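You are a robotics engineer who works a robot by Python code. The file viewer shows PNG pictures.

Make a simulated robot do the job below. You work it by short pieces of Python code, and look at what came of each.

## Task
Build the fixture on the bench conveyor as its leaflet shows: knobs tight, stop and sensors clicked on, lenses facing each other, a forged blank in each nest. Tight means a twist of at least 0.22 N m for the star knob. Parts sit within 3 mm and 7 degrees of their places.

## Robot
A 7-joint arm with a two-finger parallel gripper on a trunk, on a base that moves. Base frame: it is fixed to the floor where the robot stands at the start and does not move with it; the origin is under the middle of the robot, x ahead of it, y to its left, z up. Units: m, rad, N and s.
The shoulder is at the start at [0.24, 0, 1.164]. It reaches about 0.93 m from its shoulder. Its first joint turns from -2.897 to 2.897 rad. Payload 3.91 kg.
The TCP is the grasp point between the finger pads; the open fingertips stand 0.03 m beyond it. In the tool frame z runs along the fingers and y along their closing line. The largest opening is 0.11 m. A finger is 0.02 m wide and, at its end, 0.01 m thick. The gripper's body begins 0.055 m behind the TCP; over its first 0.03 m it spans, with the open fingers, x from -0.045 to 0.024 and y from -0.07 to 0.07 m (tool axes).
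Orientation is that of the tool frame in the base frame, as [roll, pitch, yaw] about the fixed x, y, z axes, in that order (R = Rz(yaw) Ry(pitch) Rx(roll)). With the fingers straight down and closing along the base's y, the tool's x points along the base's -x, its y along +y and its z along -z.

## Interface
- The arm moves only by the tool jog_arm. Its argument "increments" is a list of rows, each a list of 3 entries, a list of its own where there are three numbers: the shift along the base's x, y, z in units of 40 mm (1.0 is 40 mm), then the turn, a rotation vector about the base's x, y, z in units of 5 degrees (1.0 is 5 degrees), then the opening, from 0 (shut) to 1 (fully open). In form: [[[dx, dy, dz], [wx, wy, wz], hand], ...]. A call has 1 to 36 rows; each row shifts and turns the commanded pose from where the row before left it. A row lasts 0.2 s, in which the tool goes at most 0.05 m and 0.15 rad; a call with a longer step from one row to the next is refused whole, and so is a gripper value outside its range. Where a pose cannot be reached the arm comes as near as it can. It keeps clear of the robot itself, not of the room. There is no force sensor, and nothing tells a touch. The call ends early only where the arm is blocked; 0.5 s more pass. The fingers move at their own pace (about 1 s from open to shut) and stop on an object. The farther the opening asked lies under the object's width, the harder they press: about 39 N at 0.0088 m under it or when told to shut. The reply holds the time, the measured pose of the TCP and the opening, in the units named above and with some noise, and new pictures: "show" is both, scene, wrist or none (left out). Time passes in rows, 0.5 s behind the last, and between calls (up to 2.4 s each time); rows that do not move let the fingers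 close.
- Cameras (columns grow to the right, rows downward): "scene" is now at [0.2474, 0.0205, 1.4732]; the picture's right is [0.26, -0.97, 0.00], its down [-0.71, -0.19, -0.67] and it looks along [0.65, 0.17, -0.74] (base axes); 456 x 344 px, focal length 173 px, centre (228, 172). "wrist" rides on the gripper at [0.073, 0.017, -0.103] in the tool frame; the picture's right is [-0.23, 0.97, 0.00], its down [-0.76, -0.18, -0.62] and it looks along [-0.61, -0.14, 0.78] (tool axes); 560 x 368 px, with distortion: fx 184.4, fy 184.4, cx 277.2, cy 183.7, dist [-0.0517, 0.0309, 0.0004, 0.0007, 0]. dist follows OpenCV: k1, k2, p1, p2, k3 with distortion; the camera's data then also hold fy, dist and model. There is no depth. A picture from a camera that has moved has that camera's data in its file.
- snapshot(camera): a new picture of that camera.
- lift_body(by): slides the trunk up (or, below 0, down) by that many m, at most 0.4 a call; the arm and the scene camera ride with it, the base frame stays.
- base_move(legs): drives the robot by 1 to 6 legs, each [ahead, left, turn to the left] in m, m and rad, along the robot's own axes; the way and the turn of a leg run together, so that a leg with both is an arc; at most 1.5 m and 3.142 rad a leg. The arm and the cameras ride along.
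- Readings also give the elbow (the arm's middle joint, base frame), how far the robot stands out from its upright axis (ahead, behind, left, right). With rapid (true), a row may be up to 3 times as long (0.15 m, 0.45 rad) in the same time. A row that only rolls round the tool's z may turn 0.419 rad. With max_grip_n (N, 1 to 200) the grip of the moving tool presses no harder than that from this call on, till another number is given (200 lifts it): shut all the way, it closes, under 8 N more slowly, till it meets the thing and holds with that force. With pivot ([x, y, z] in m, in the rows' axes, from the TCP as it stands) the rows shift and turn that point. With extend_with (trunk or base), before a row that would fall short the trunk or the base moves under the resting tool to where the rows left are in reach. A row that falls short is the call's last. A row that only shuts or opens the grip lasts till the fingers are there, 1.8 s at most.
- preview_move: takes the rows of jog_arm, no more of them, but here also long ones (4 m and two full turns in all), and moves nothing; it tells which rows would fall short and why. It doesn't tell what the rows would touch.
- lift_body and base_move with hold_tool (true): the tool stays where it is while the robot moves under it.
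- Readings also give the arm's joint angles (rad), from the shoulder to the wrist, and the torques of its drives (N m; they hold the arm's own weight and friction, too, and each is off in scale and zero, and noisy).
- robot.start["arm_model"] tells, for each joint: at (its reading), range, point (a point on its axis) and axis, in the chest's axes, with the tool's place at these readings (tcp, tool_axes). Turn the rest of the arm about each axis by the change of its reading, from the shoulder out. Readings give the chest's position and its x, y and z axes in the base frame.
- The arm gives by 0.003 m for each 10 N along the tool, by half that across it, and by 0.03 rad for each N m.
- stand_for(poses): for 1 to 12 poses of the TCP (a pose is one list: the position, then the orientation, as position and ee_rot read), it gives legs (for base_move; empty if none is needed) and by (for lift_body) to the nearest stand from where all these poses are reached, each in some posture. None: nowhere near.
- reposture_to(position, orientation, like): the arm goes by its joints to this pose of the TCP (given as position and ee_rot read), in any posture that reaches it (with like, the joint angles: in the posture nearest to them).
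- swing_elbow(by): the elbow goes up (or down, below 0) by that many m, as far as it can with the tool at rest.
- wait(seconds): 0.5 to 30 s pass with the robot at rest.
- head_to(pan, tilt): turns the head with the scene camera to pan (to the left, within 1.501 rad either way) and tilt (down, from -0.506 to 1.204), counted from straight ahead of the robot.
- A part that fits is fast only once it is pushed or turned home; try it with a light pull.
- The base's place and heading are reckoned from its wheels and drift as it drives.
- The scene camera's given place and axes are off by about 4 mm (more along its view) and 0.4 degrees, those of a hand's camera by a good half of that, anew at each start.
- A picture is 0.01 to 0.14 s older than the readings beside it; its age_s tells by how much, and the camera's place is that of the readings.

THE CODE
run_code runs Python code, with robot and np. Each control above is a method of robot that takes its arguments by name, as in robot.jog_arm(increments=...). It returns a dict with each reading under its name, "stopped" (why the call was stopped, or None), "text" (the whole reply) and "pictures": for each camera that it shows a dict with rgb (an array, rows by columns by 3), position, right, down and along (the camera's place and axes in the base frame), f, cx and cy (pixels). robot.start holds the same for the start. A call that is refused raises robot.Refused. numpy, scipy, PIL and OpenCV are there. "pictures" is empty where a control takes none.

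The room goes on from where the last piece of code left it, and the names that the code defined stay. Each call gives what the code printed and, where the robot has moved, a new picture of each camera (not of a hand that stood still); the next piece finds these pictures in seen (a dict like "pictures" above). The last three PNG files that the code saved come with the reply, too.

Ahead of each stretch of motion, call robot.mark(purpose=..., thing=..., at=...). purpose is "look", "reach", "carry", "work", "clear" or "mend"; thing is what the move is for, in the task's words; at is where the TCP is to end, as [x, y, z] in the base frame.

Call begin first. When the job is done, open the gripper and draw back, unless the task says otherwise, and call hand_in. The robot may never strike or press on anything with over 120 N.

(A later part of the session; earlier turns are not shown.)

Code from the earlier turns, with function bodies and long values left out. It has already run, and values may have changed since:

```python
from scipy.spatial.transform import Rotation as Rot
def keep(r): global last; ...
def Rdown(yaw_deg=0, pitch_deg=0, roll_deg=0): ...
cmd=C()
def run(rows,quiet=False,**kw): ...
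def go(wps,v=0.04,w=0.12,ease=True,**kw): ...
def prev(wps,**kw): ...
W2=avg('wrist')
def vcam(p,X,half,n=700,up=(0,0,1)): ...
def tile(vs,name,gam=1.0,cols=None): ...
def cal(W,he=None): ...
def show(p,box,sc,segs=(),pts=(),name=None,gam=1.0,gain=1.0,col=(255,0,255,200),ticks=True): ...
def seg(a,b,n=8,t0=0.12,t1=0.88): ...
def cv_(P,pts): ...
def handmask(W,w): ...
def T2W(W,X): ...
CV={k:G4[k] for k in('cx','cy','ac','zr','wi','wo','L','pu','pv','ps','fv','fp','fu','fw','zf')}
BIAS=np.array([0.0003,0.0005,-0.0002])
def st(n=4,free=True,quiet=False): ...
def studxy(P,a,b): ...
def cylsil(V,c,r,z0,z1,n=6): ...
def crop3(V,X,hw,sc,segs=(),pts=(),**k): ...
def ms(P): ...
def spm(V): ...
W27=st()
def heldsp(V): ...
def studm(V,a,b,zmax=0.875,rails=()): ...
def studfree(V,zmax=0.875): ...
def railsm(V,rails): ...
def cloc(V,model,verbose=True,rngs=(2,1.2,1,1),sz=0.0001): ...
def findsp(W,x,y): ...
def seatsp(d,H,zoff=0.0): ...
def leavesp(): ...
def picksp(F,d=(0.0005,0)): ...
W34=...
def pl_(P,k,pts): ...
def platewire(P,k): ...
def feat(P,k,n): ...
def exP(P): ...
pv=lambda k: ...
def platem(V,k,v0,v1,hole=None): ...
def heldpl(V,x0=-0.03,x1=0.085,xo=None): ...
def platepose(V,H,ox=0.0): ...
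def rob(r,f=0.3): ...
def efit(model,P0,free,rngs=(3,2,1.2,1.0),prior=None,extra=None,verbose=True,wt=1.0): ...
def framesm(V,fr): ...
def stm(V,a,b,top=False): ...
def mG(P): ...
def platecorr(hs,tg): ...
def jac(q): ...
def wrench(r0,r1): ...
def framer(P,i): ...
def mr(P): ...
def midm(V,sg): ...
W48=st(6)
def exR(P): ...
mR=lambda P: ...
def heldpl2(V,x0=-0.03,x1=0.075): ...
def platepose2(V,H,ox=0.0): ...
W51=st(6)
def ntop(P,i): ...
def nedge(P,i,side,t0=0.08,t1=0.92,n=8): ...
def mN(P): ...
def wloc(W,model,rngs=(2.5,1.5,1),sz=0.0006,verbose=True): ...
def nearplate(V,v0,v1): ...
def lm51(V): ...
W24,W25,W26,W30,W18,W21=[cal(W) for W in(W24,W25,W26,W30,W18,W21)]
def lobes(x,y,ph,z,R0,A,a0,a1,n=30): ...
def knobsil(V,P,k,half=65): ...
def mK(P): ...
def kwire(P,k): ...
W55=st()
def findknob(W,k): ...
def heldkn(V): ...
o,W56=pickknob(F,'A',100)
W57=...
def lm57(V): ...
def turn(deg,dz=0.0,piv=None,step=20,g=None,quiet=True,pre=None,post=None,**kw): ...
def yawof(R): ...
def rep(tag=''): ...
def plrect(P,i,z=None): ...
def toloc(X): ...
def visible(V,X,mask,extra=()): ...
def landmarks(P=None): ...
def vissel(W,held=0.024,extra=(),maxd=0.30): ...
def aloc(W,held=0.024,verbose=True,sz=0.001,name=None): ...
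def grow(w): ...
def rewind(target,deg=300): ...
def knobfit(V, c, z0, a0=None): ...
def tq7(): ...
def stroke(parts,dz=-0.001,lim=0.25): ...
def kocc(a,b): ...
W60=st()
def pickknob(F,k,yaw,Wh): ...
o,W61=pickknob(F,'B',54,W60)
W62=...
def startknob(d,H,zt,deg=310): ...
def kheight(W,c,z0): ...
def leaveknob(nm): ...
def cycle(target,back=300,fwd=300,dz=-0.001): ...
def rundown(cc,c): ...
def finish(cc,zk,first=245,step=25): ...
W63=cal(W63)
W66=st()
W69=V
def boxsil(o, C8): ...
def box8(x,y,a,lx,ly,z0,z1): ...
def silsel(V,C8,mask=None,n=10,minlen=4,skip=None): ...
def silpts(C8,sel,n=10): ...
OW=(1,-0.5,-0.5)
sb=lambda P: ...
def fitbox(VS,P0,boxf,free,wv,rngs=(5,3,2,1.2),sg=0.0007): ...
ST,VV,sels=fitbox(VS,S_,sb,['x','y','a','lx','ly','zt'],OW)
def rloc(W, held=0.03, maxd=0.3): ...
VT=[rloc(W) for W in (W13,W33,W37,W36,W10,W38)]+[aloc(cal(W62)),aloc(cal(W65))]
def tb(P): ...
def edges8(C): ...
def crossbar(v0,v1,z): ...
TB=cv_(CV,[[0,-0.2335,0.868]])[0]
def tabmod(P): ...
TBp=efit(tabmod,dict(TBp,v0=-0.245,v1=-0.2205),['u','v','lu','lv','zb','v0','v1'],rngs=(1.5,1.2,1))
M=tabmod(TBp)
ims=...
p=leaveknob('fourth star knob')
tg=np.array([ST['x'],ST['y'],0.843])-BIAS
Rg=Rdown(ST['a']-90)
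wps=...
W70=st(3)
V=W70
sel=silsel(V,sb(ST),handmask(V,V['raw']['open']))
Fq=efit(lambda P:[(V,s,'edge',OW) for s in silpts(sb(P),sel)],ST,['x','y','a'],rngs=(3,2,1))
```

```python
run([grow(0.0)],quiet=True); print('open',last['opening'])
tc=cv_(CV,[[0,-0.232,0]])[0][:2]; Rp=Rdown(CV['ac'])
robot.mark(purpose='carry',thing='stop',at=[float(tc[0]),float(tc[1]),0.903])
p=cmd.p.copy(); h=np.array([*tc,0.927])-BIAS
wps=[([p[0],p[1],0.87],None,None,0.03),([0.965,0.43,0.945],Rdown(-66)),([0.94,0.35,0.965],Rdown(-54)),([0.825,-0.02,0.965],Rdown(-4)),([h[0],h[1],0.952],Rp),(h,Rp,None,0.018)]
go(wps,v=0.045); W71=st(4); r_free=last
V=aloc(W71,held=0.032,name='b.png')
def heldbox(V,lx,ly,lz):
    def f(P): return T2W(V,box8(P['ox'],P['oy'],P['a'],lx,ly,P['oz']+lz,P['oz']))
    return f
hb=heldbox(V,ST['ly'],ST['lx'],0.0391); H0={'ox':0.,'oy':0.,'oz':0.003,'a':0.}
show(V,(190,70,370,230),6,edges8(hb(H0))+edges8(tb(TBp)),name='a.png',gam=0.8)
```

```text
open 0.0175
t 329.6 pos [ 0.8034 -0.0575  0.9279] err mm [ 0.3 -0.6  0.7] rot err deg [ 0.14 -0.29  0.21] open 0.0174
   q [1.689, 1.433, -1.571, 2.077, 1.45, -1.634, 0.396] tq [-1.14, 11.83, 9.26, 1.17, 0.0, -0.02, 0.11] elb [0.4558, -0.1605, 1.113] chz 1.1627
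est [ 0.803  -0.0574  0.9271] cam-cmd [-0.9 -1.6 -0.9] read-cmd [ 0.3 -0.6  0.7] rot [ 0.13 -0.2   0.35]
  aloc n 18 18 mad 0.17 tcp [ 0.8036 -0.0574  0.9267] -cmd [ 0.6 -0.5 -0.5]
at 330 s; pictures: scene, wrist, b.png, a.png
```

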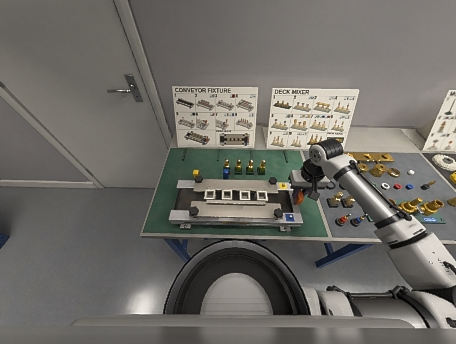

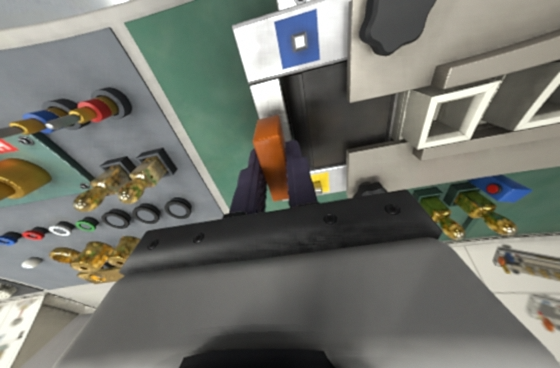

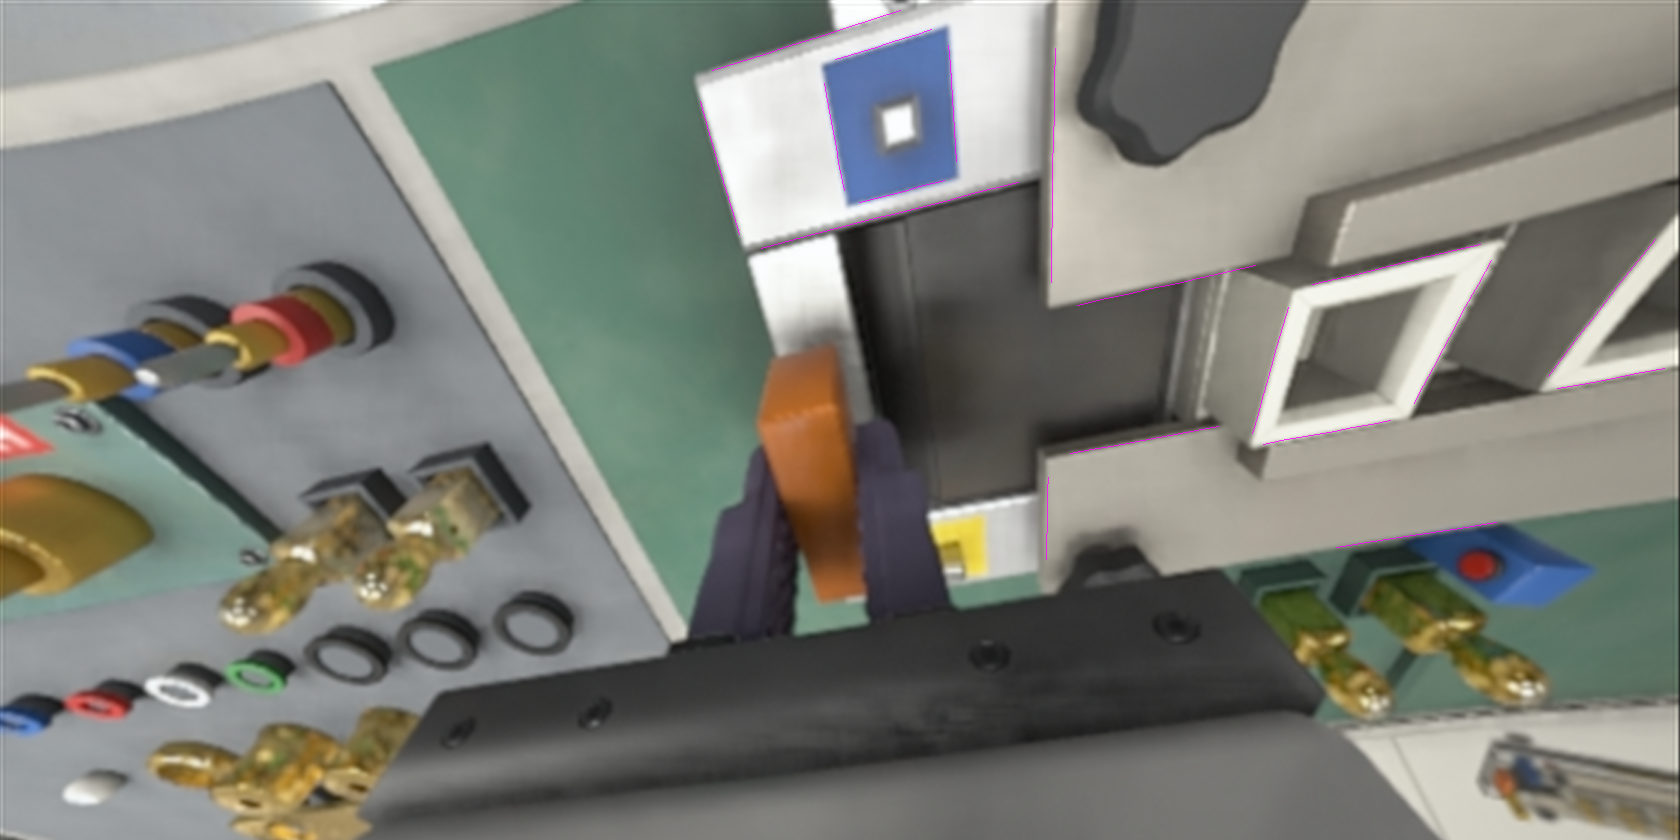

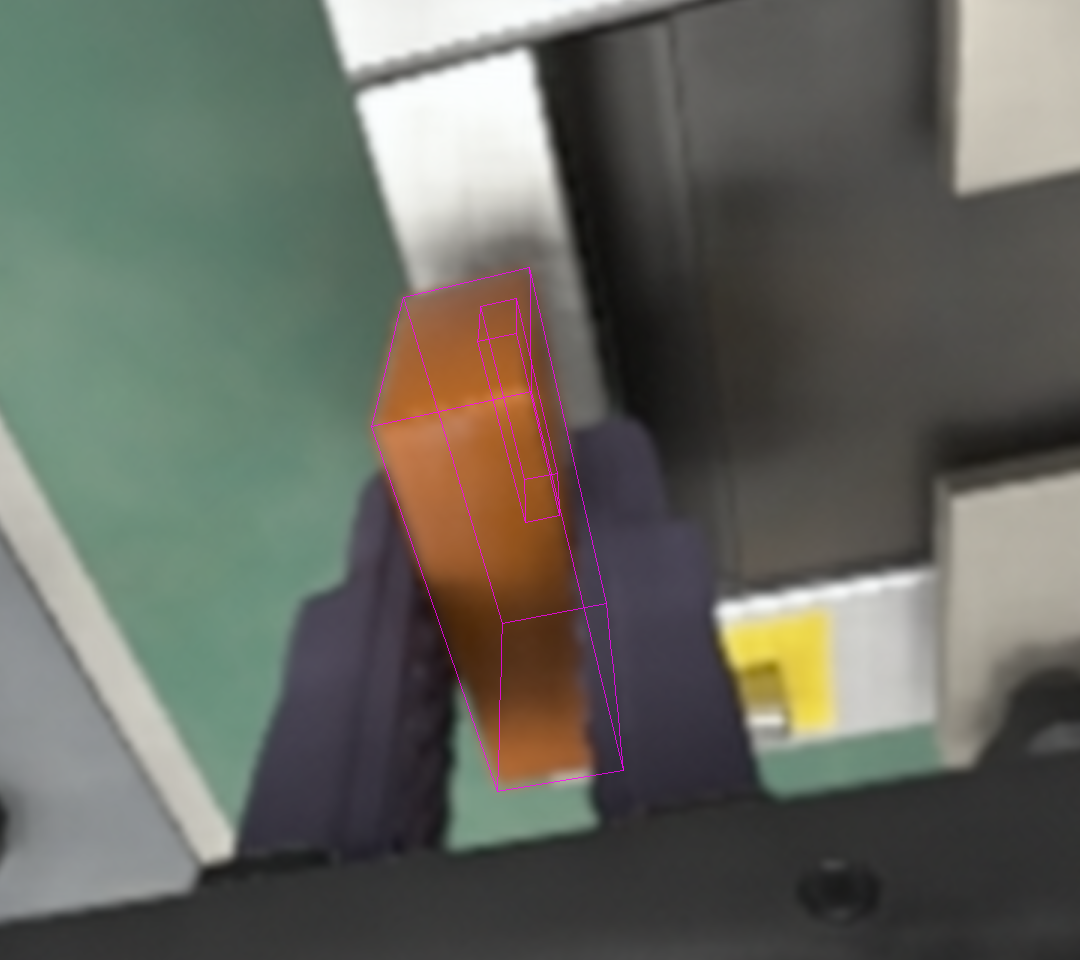

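```python
def heldbox(V,lx,ly,lz):
    def f(P):
        B=box8(0,0,P['a'],lx,ly,lz/2,-lz/2)@Rot.from_euler('y',P.get('ap',0),degrees=True).as_matrix().T+[P['ox'],P['oy'],P['oz']+lz/2]
        return T2W(V,B)
    return f
def stopmod(V):
    hb=heldbox(V,ST['ly'],ST['lx'],0.0391)
    def f(P):
        C=hb(P)
        return [(V,seg(C[0],C[1]),'edge',OW),(V,seg(C[1],C[5]),'edge',OW),(V,seg(C[5],C[6],12,0.03,0.95),'edge',OW),(V,seg(C[6],C[7],6,0.15,0.6),'edge',OW),(V,seg(C[0],C[3],6,0.05,0.28),'edge',OW),(V,seg(C[4],C[5],8),'edge',(1,1,1))]
    return f
H0={'ox':0.,'oy':0.,'oz':0.003,'a':0.,'ap':0.}
PRh={'oz':(0.003,0.0007),'ap':(0,1.0),'a':(0,0.3),'oy':(0,0.0004)}
V70=W70
Ha=efit(stopmod(V70),H0,['ox','oy','oz','a','ap'],rngs=(2,1.5,1),prior=PRh); print(Ha['_res'])
Hs=efit(stopmod(V),H0,['ox','oy','oz','a','ap'],rngs=(2,1.5,1),prior=PRh); print(Hs['_res'])
C=heldbox(V,ST['ly'],ST['lx'],0.0391)(Hs); b=C[:4].mean(0); print('bottom centre',b,'tab',tc,'diff',((tc-b[:2])*1e3).round(2),'yaw',yawof(V['tR']),CV['ac'],'bottom z',C[:4,2])
show(V,(190,70,370,230),6,[m[1] for m in stopmod(V)(Hs)],name='a.png',gam=0.8)
```

```text
rms 0.17 n 48 | ox -0.0000(0.1), oy -0.0000(0.1), oz 0.0028(0.3), a 0.14(0.20), ap 0.10(0.24)
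[0.03, -0.0, -0.09, 0.07, 0.24, -0.06]
rms 0.17 n 47 | ox -0.0005(0.2), oy -0.0003(0.1), oz 0.0043(0.3), a -0.13(0.21), ap 1.14(0.22)
[-0.0, 0.03, 0.02, 0.1, -0.21, 0.13]
bottom centre [ 0.8039 -0.0577  0.8834] tab [ 0.8034 -0.0564] diff [-0.52  1.26] yaw -0.7946319404374356 -1.1043878372650535 bottom z [0.8839 0.8838 0.8829 0.8829]
at 330 s; pictures: a.png
```

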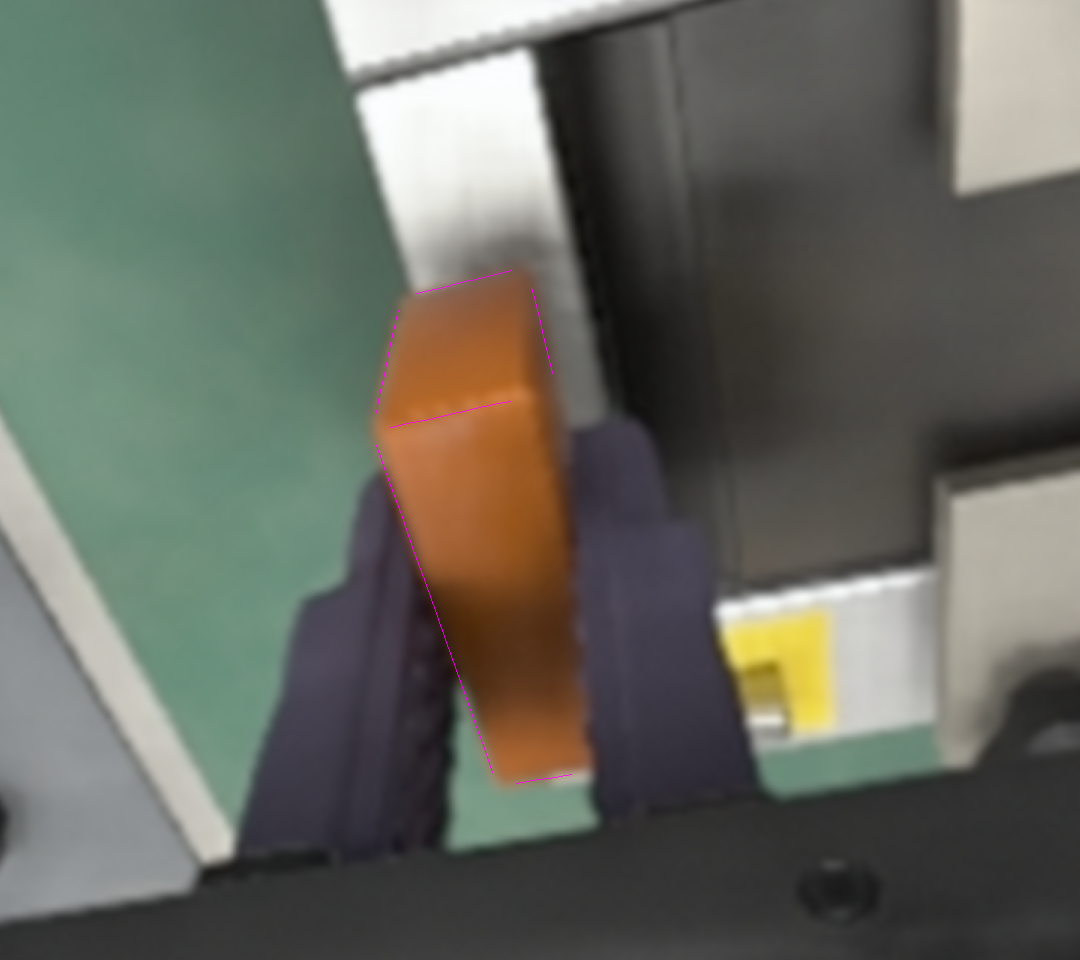

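```python
p=cmd.p[:2]+[-0.0004,0.0011]; Rp=Rdown(CV['ac']-0.3)
go([([*p,0.922],Rp),([*p,0.9030],Rp)],v=0.005,quiet=True)
def probe(tag,held=0.032):
    W=rep(tag); V=aloc(W,held=held,sz=0.0015); print('   F',wrench(r_free,last).round(2)); return V
V=probe('seat'); Hq=efit(stopmod(V),Hs,['ox','oy','oz','a','ap'],rngs=(2,1.5,1),prior=PRh)
C=heldbox(V,ST['ly'],ST['lx'],0.0391)(Hq); print('bottom',C[:4].mean(0))
show(V,(190,70,370,230),6,[m[1] for m in stopmod(V)(Hq)],name='a.png',gam=0.8)
```

```text
seat t 331.1 yaw -1.4 tcp [ 0.8031 -0.0565  0.9053] err [ 0.5 -0.7  2.3] rot [ 0.19 -0.19  0.11] q7 0.401 tq [-1.39, 11.31, 8.13, 1.19, 0.32, -0.27, 0.08] open 0.0174
  aloc n 16 15 mad 0.20 tcp [ 0.8034 -0.0562  0.9048] -cmd [ 0.7 -0.4  1.8]
   F [-0.14 -0.53  1.93 -0.09 -0.38 -0.03]
rms 0.25 n 48 | ox -0.0011(0.2), oy -0.0005(0.1), oz 0.0050(0.3), a -0.16(0.21), ap 1.05(0.21)
bottom [ 0.8042 -0.0566  0.8606]
at 331 s; pictures: scene, wrist, a.png
```

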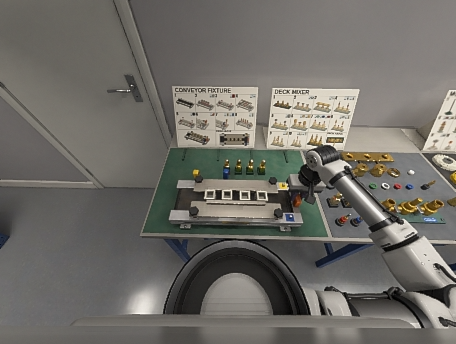

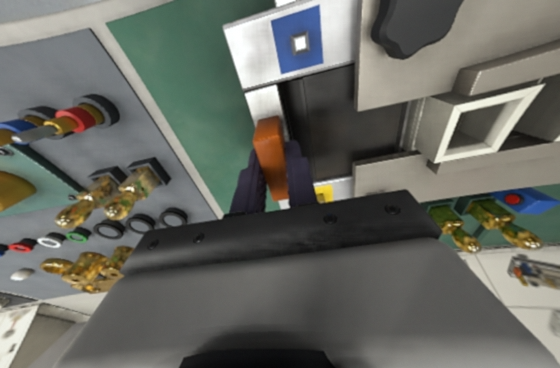

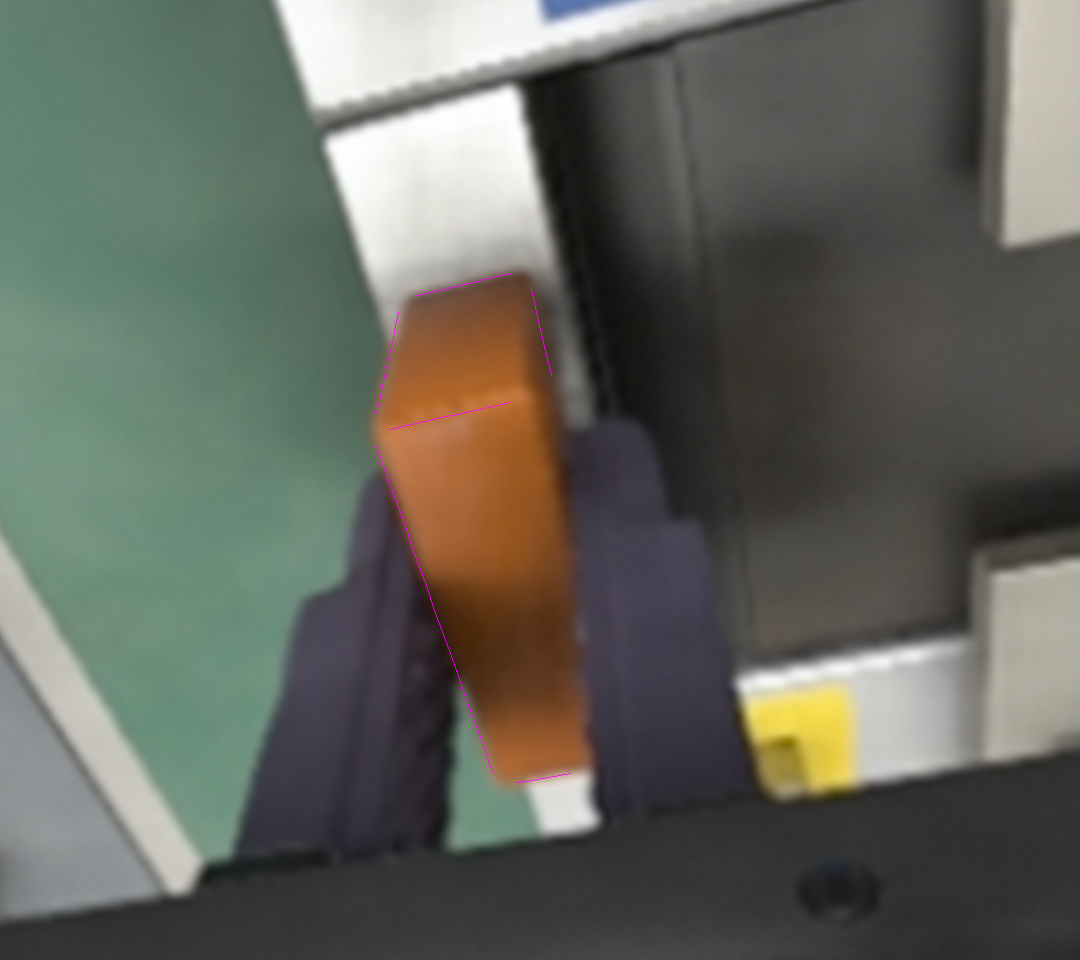

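```python
robot.mark(purpose='work',thing='stop',at=[float(tc[0]),float(tc[1]),0.903])
go([([*p,0.8955],Rp)],v=0.004,quiet=True)
V=probe('press'); Hq=efit(stopmod(V),Hs,['ox','oy','oz','a','ap'],rngs=(2,1.5,1),prior=PRh)
C=heldbox(V,ST['ly'],ST['lx'],0.0391)(Hq); print('bottom',C[:4].mean(0))
show(V,(190,70,370,230),6,[m[1] for m in stopmod(V)(Hq)],name='a.png',gam=0.8)
```

```text
press t 331.6 yaw -1.4 tcp [ 0.8039 -0.0563  0.9043] err [ 1.2 -0.5  8.8] rot [-0.02 -0.22  0.16] q7 0.401 tq [-1.03, 7.3, 1.14, 1.11, 0.91, -0.62, 0.05] open 0.0174
  aloc n 16 15 mad 0.15 tcp [ 0.8039 -0.0565  0.9039] -cmd [ 1.2 -0.7  8.4]
   F [ 3.92 -2.41 19.1  -0.11 -0.08 -0.06]
rms 0.23 n 48 | ox -0.0010(0.2), oy -0.0005(0.1), oz 0.0049(0.3), a -0.19(0.21), ap 1.12(0.20)
bottom [ 0.8046 -0.0571  0.8599]
at 332 s; pictures: scene, wrist, a.png
```

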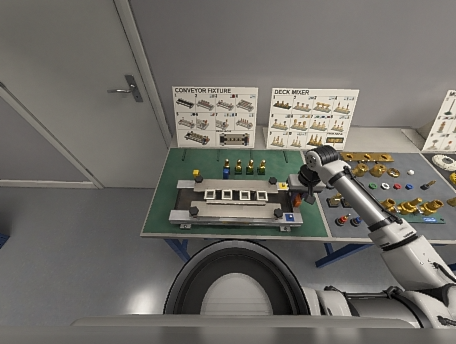

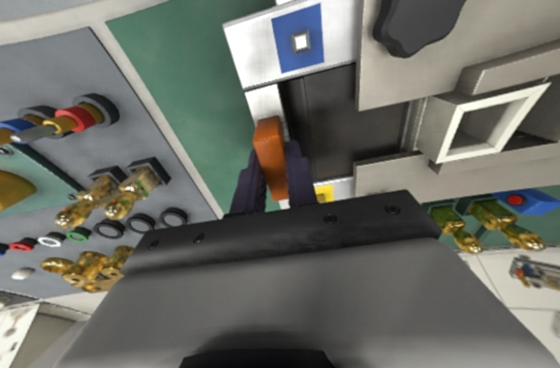

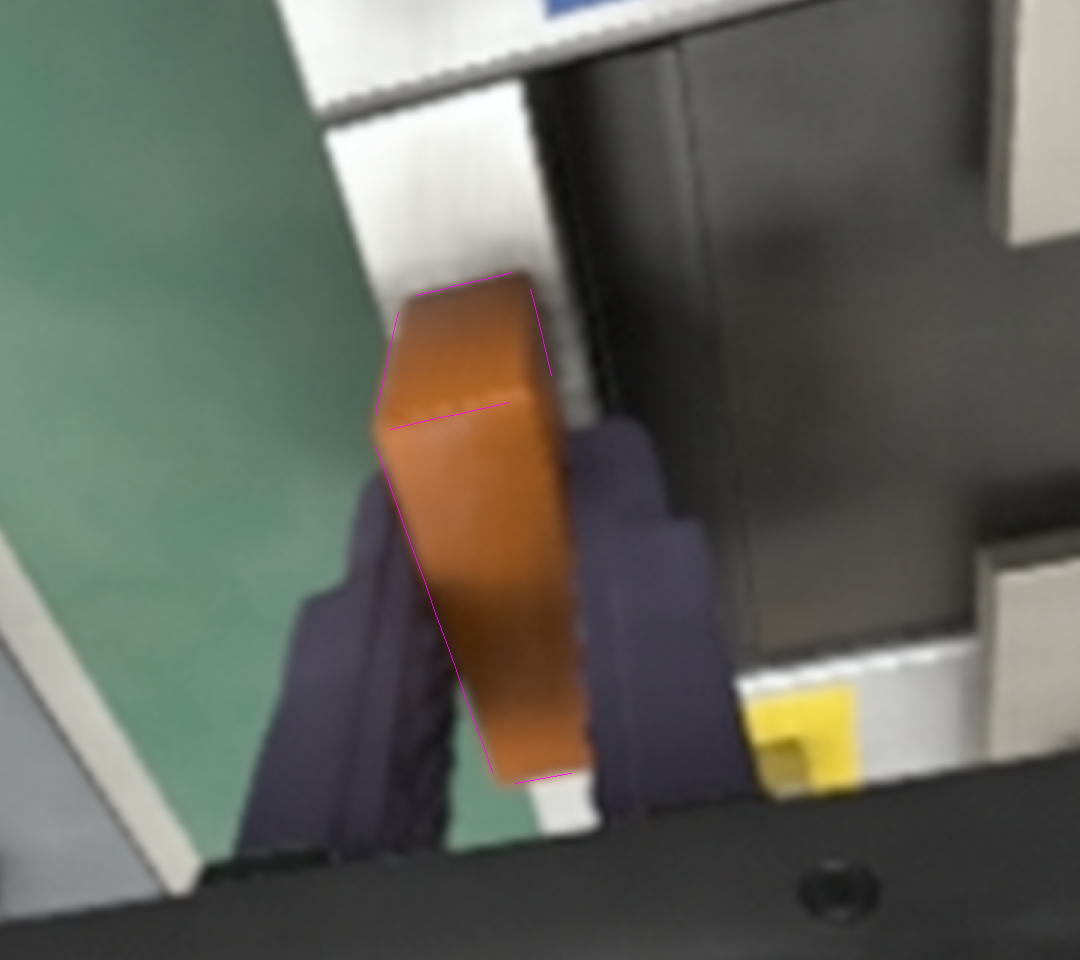

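```python
Vp=V
go([([*p,0.9072],Rp)],v=0.005,quiet=True)
V=probe('pull'); Hq=efit(stopmod(V),Hs,['ox','oy','oz','a','ap'],rngs=(2,1.5,1),prior=PRh)
C=heldbox(V,ST['ly'],ST['lx'],0.0391)(Hq); print('bottom',C[:4].mean(0))
show(V,(190,70,370,230),6,[m[1] for m in stopmod(V)(Hq)],name='a.png',gam=0.8)
```

```text
pull t 332.6 yaw -1.4 tcp [ 0.8027 -0.0556  0.9083] err [0.1 0.2 1.1] rot [ 0.03 -0.23  0.06] q7 0.403 tq [-1.81, 11.37, 9.3, 2.04, 0.49, 0.15, 0.07] open 0.0174
  aloc n 16 15 mad 0.15 tcp [ 0.8037 -0.0559  0.9079] -cmd [ 1.  -0.1  0.7]
   F [ 0.42 -2.16 -0.74 -0.07  0.06 -0.04]
rms 0.24 n 48 | ox -0.0009(0.2), oy -0.0005(0.1), oz 0.0048(0.3), a -0.15(0.21), ap 1.12(0.21)
bottom [ 0.8044 -0.0564  0.864 ]
at 333 s; pictures: scene, wrist, a.png
```

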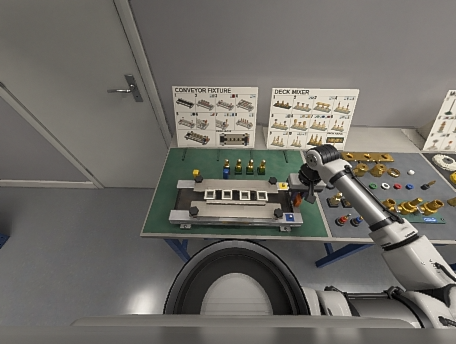

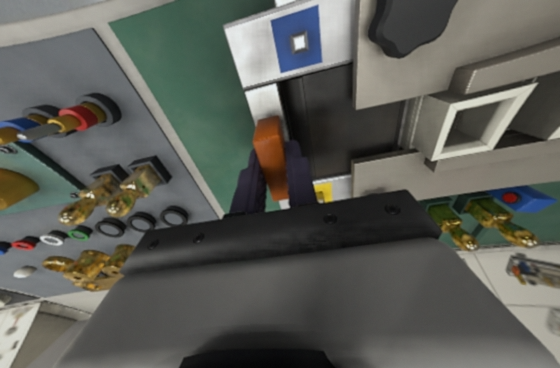

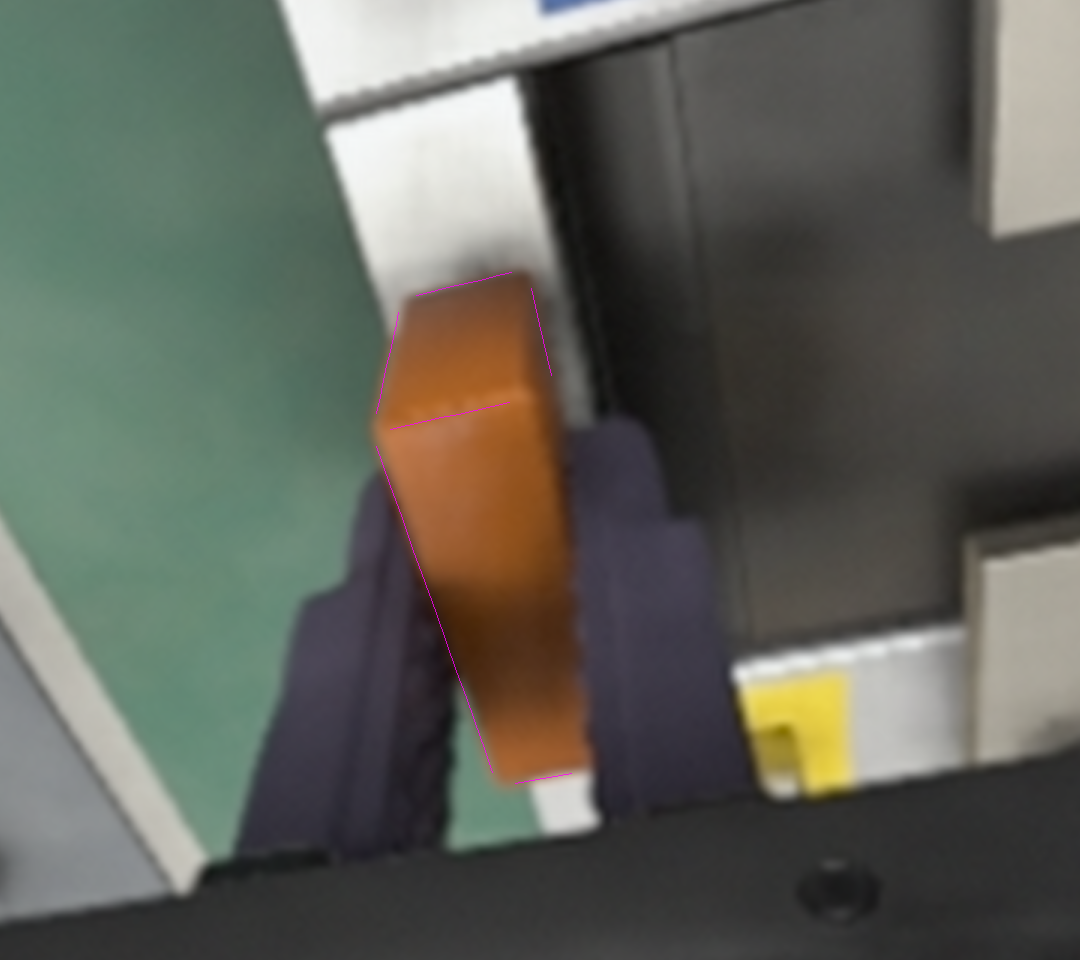

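```python
robot.mark(purpose='work',thing='stop',at=[float(tc[0]),float(tc[1]),0.903])
p=p+[-0.0005,0.0]
go([([*p,0.923],Rp)],v=0.008,quiet=True)
go([([*p,0.905],Rp,None,0.006),([*p,0.890],Rp)],v=0.004,quiet=True)
V=probe('press2'); Hq=efit(stopmod(V),Hs,['ox','oy','oz','a','ap'],rngs=(2,1.5,1),prior=dict(PRh,oz=(0.003,0.002)))
C=heldbox(V,ST['ly'],ST['lx'],0.0391)(Hq); print('bottom',C[:4].mean(0))
show(V,(190,70,370,230),6,[m[1] for m in stopmod(V)(Hq)],name='a.png',gam=0.8); Vp2=V
```

```text
press2 t 335.2 yaw -1.4 tcp [ 0.8036 -0.0577  0.9043] err [ 1.5 -1.8 14.3] rot [-0.07 -0.32  0.15] q7 0.398 tq [-0.63, 5.33, -3.88, -0.76, 0.32, -0.56, 0.02] open 0.0174
  aloc n 16 15 mad 0.10 tcp [ 0.8039 -0.0565  0.904 ] -cmd [ 1.7 -0.7 14. ]
   F [ 2.62 -0.1  33.73 -0.02 -0.08 -0.09]
rms 0.19 n 47 | ox -0.0013(0.2), oy -0.0006(0.1), oz 0.0054(0.3), a -0.19(0.21), ap 1.18(0.21)
bottom [ 0.805  -0.0572  0.8595]
at 335 s; pictures: scene, wrist, a.png
```

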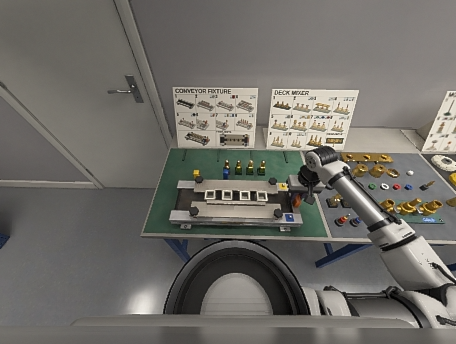

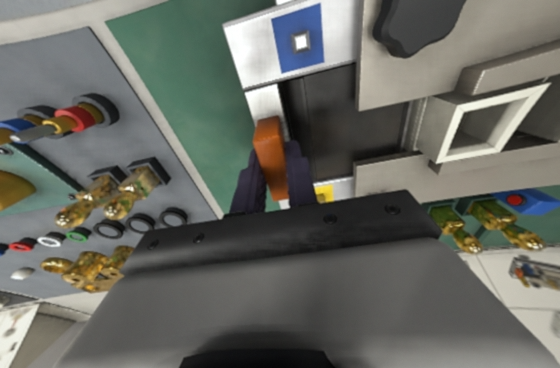

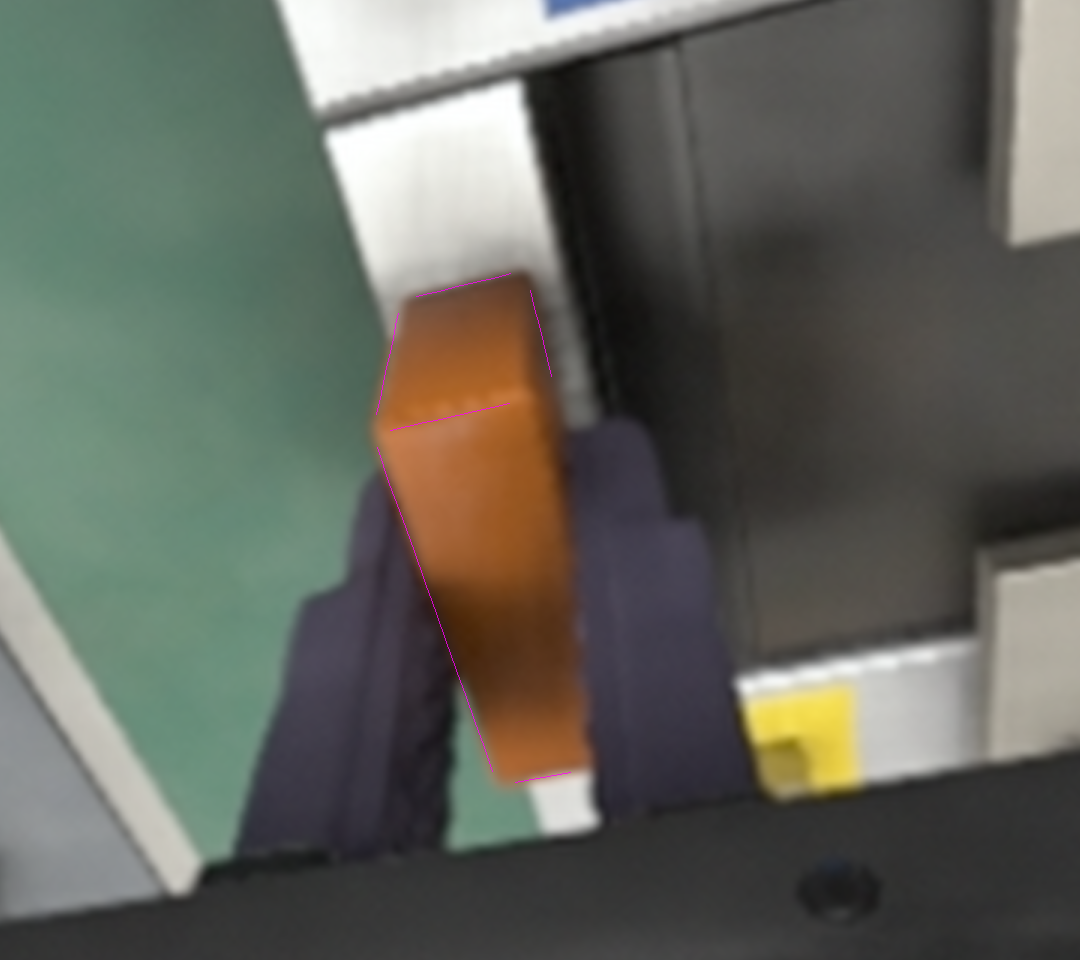

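```python
go([([*p,0.9025],Rp,None,0.005),([*p,0.9056],Rp,None,0.0015)],quiet=True,ease=False)
V=probe('pull2'); Hq=efit(stopmod(V),Hs,['ox','oy','oz','a','ap'],rngs=(2,1.5,1),prior=dict(PRh,oz=(0.003,0.002)))
```

```text
pull2 t 336.4 yaw -1.4 tcp [ 0.8037 -0.0577  0.9044] err [ 1.5 -1.9 -1.2] rot [ 0.02 -0.3   0.15] q7 0.4 tq [-0.27, 12.51, 10.35, 2.05, 0.56, -0.81, 0.12] open 0.0174
  aloc n 16 15 mad 0.15 tcp [ 0.8039 -0.0565  0.9039] -cmd [ 1.7 -0.7 -1.7]
   F [ 4.31 -0.75 -5.53 -0.1  -0.05  0.01]
rms 0.19 n 45 | ox -0.0012(0.2), oy -0.0006(0.1), oz 0.0053(0.3), a -0.28(0.21), ap 0.80(0.21)
at 336 s; pictures: scene, wrist
```

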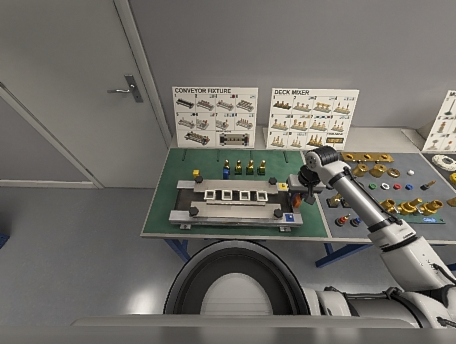

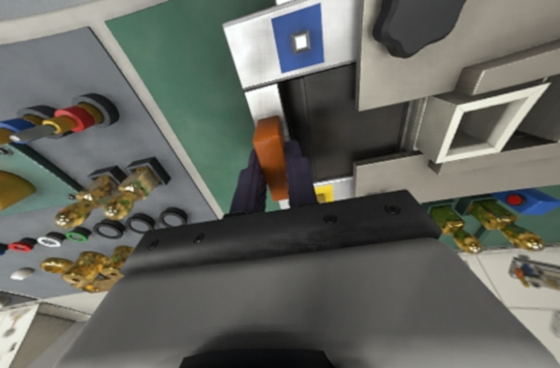

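```python
p=p+[0.0012,-0.0004]
go([([*p,0.9058],Rp)],v=0.002,quiet=True,ease=False)
V=probe('pull3'); Hq=efit(stopmod(V),Hs,['ox','oy','oz','a','ap'],rngs=(2,1.5,1),prior=dict(PRh,oz=(0.003,0.002)))
```

```text
pull3 t 336.7 yaw -1.4 tcp [ 0.8037 -0.0577  0.9043] err [ 0.3 -1.5 -1.5] rot [ 0.02 -0.22  0.15] q7 0.4 tq [-1.64, 12.08, 10.85, 1.42, 0.17, -0.08, 0.08] open 0.0174
  aloc n 16 15 mad 0.20 tcp [ 0.804  -0.0565  0.9039] -cmd [ 0.6 -0.3 -1.9]
   F [-1.51 -0.32 -4.31 -0.1  -0.41 -0.03]
rms 0.20 n 48 | ox -0.0013(0.2), oy -0.0006(0.1), oz 0.0054(0.3), a -0.24(0.21), ap 1.03(0.21)
at 337 s; pictures: scene, wrist
```

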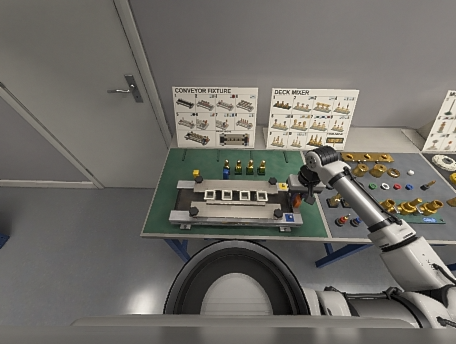

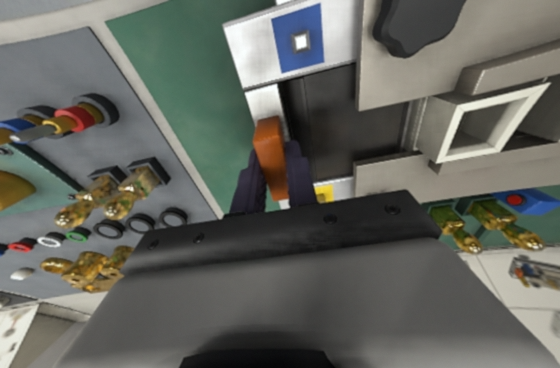

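```python
W72=V
YP=[0.947,0.347,0.83]; BP=[0.948,0.215,0.83]
vs=[vcam(cal(W),YP,0.045,400) for W in (W24,W25,W30,W57,W60,W61,W27,W66,W63,W48,W55,W69)]
tile(vs,'y.png',0.8,4)
vs=[vcam(cal(W),BP,0.045,400) for W in (W27,W30,W51,W55,W56,W62,W71,W57,W34,W48,W2,W60)]
tile(vs,'b.png',0.8,4)
```

```text
at 337 s; pictures: y.png, b.png
```

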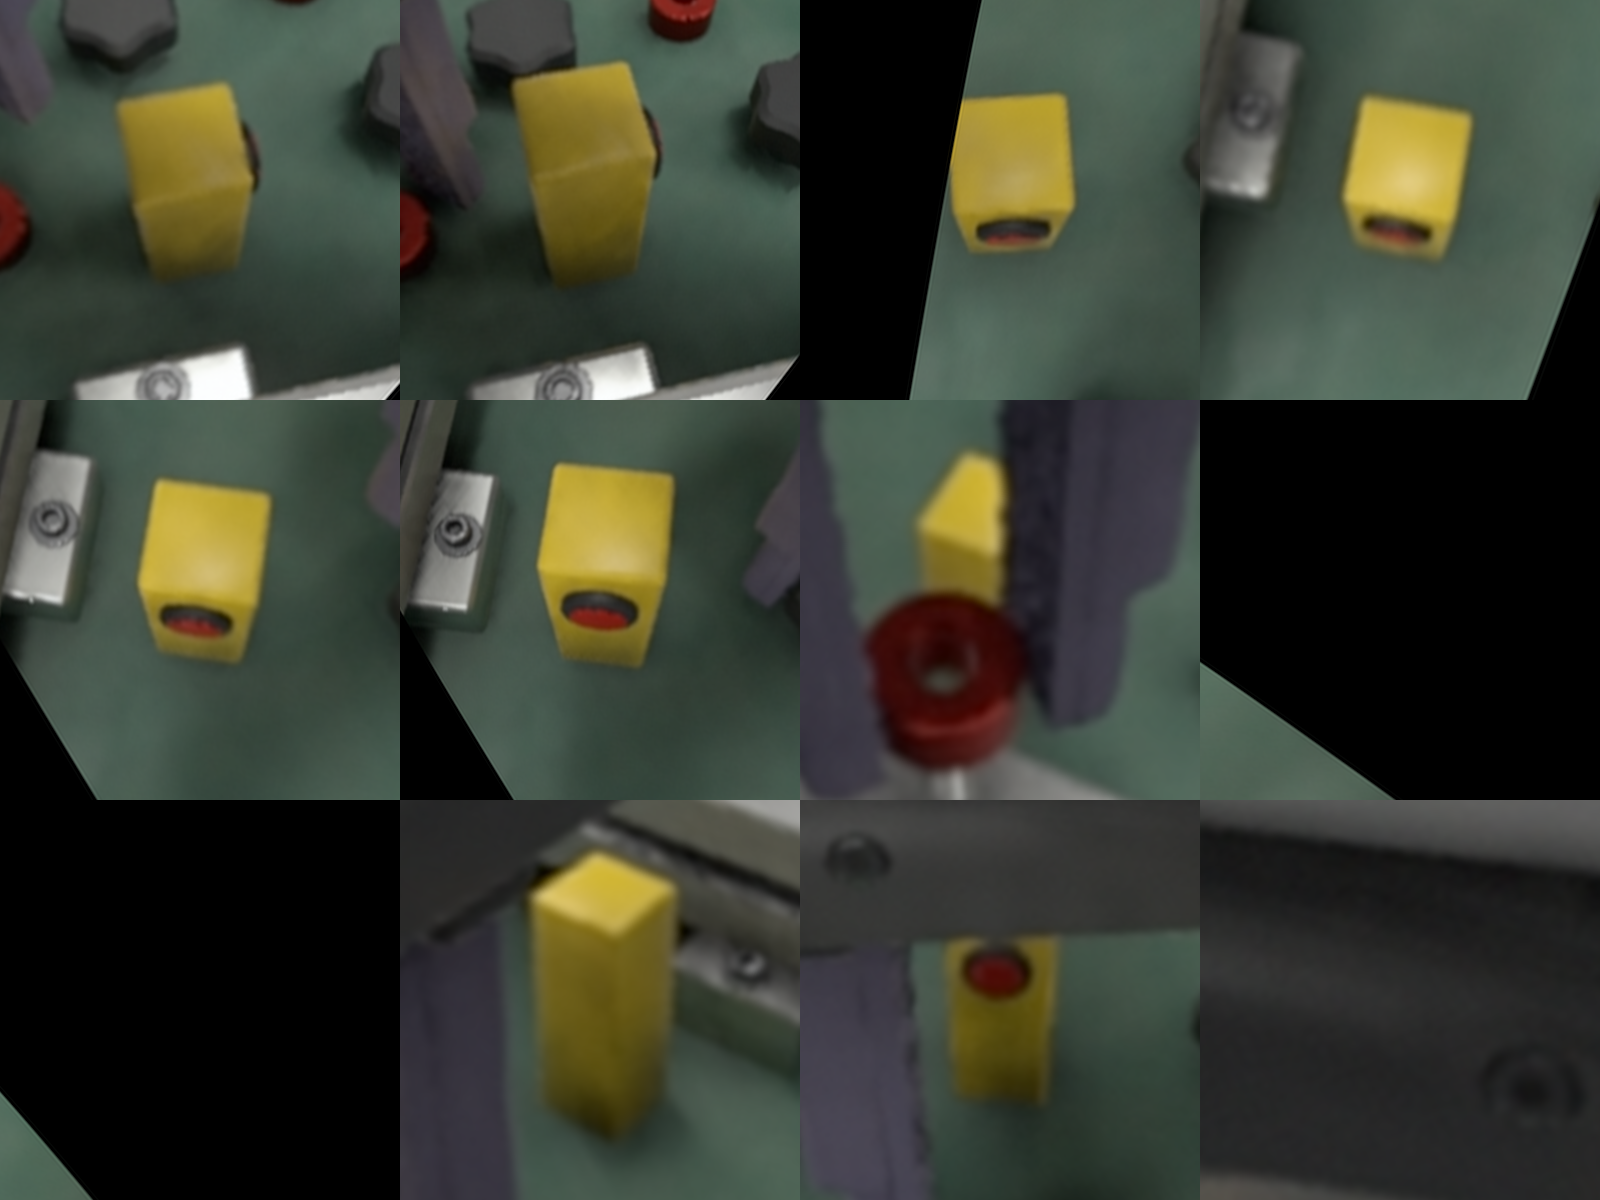

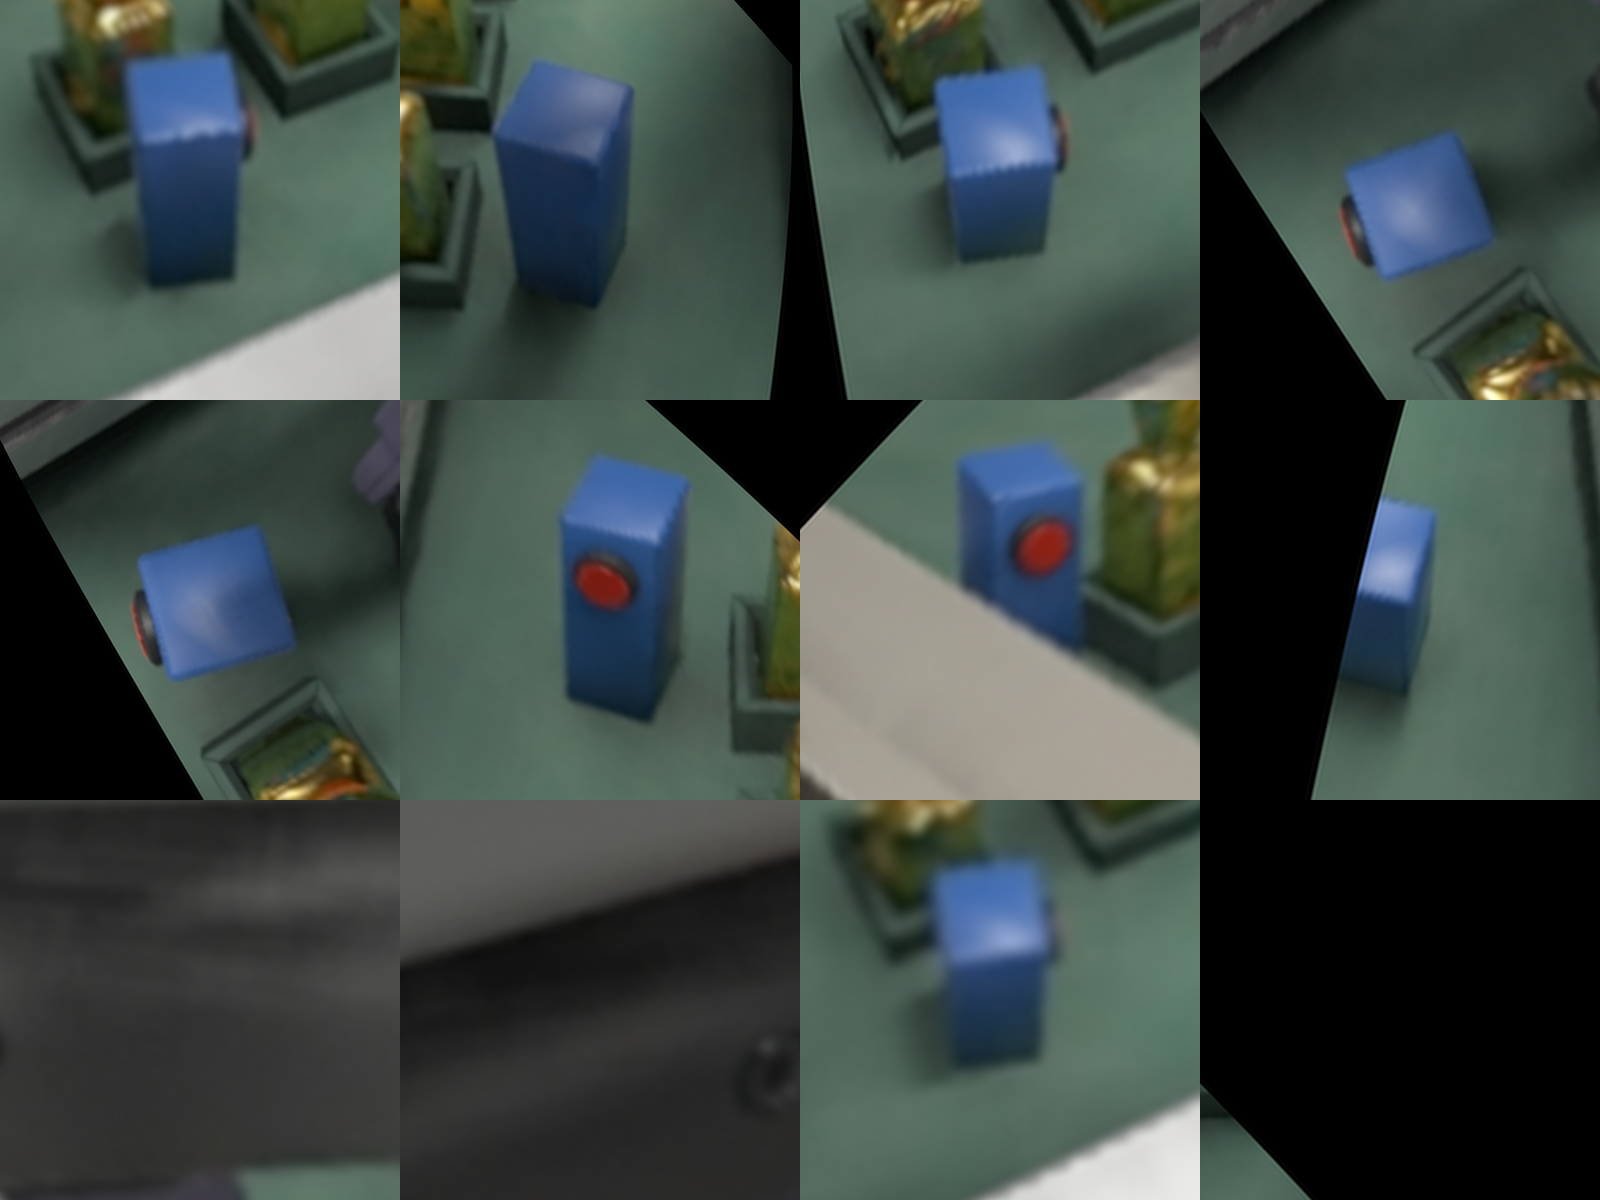

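```python
sn=lambda P:box8(P['x'],P['y'],P['a'],P['lx'],P['ly'],P['zb'],P['zt'])
Y0={'x':0.947,'y':0.347,'a':-3.,'lx':0.022,'ly':0.022,'zt':0.866,'zb':0.801}
VY=[cal(W) for W in (W24,W25,W30,W60,W61,W48)]+[aloc(W57,verbose=False)]
SY,VV,sels=fitbox(VY,Y0,sn,['x','y','a','lx','ly','zt'],(1,0.3,-1),rngs=(6,4,2,1.2))
ims=[show(vcam(V,YP,0.045,400),(0,0,400,400),1,silpts(sn(SY),s),gam=0.8) for V,s in zip(VV,sels)]
tile(ims,'y.png',1,4); print(SY['_res'])
B0=dict(Y0,x=0.948,y=0.215,a=-20.,zt=SY['zt'])
VB=[cal(W) for W in (W27,W30,W51,W55,W56,W62)]
SB,VV,sels=fitbox(VB,B0,sn,['x','y','a','lx','ly','zt'],(-0.5,-0.5,1),rngs=(6,4,2,1.2))
ims=[show(vcam(V,BP,0.045,400),(0,0,400,400),1,silpts(sn(SB),s),gam=0.8) for V,s in zip(VV,sels)]
tile(ims,'b.png',1,3); print(SB['_res'])
vs=[vcam(cal(W),[0.997,y,0.84],0.06,400) for y in(0.211,0.10) for W in (W27,W30,W51,W55,W62,W71)]
tile(vs,'a.png',0.8,4)
```

```text
rms 0.16 n 416 | x 0.9483(0.3), y 0.3499(0.3), a -1.46(0.17), lx 0.0216(0.1), ly 0.0217(0.1), zt 0.8600(0.2)
[-0.26, -0.15, 0.16, 0.01, 0.05, 0.25, -0.14, -0.17, 0.21, 0.16, 0.09, 0.35, 0.52, -0.0, -0.0, 0.4, -0.17, 0.1, 0.1, 0.5, 0.1, 0.01, -0.3, -0.0, 0.1, 0.5, 0.1, 0.01, -0.3, 0.11, -0.03, -0.05, -0.05, 0.2, 0.3, 0.1, 0.01, -0.1]
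rms 0.19 n 339 | x 0.9539(0.3), y 0.2148(0.3), a -18.91(0.18), lx 0.0212(0.1), ly 0.0215(0.1), zt 0.8599(0.2)
[-0.05, 0.16, -0.15, 0.02, -0.11, 0.38, -0.24, -0.24, 0.05, -0.0, -0.39, 0.05, -0.21, -0.11, 0.64, -0.23, 0.02, 0.06, 0.18, 0.13, 0.25, -0.13, 0.17, -0.05, 0.24, 0.1, -0.63, -0.06, -0.03, 0.06, None, -0.25]
at 337 s; pictures: y.png, b.png, a.png
```

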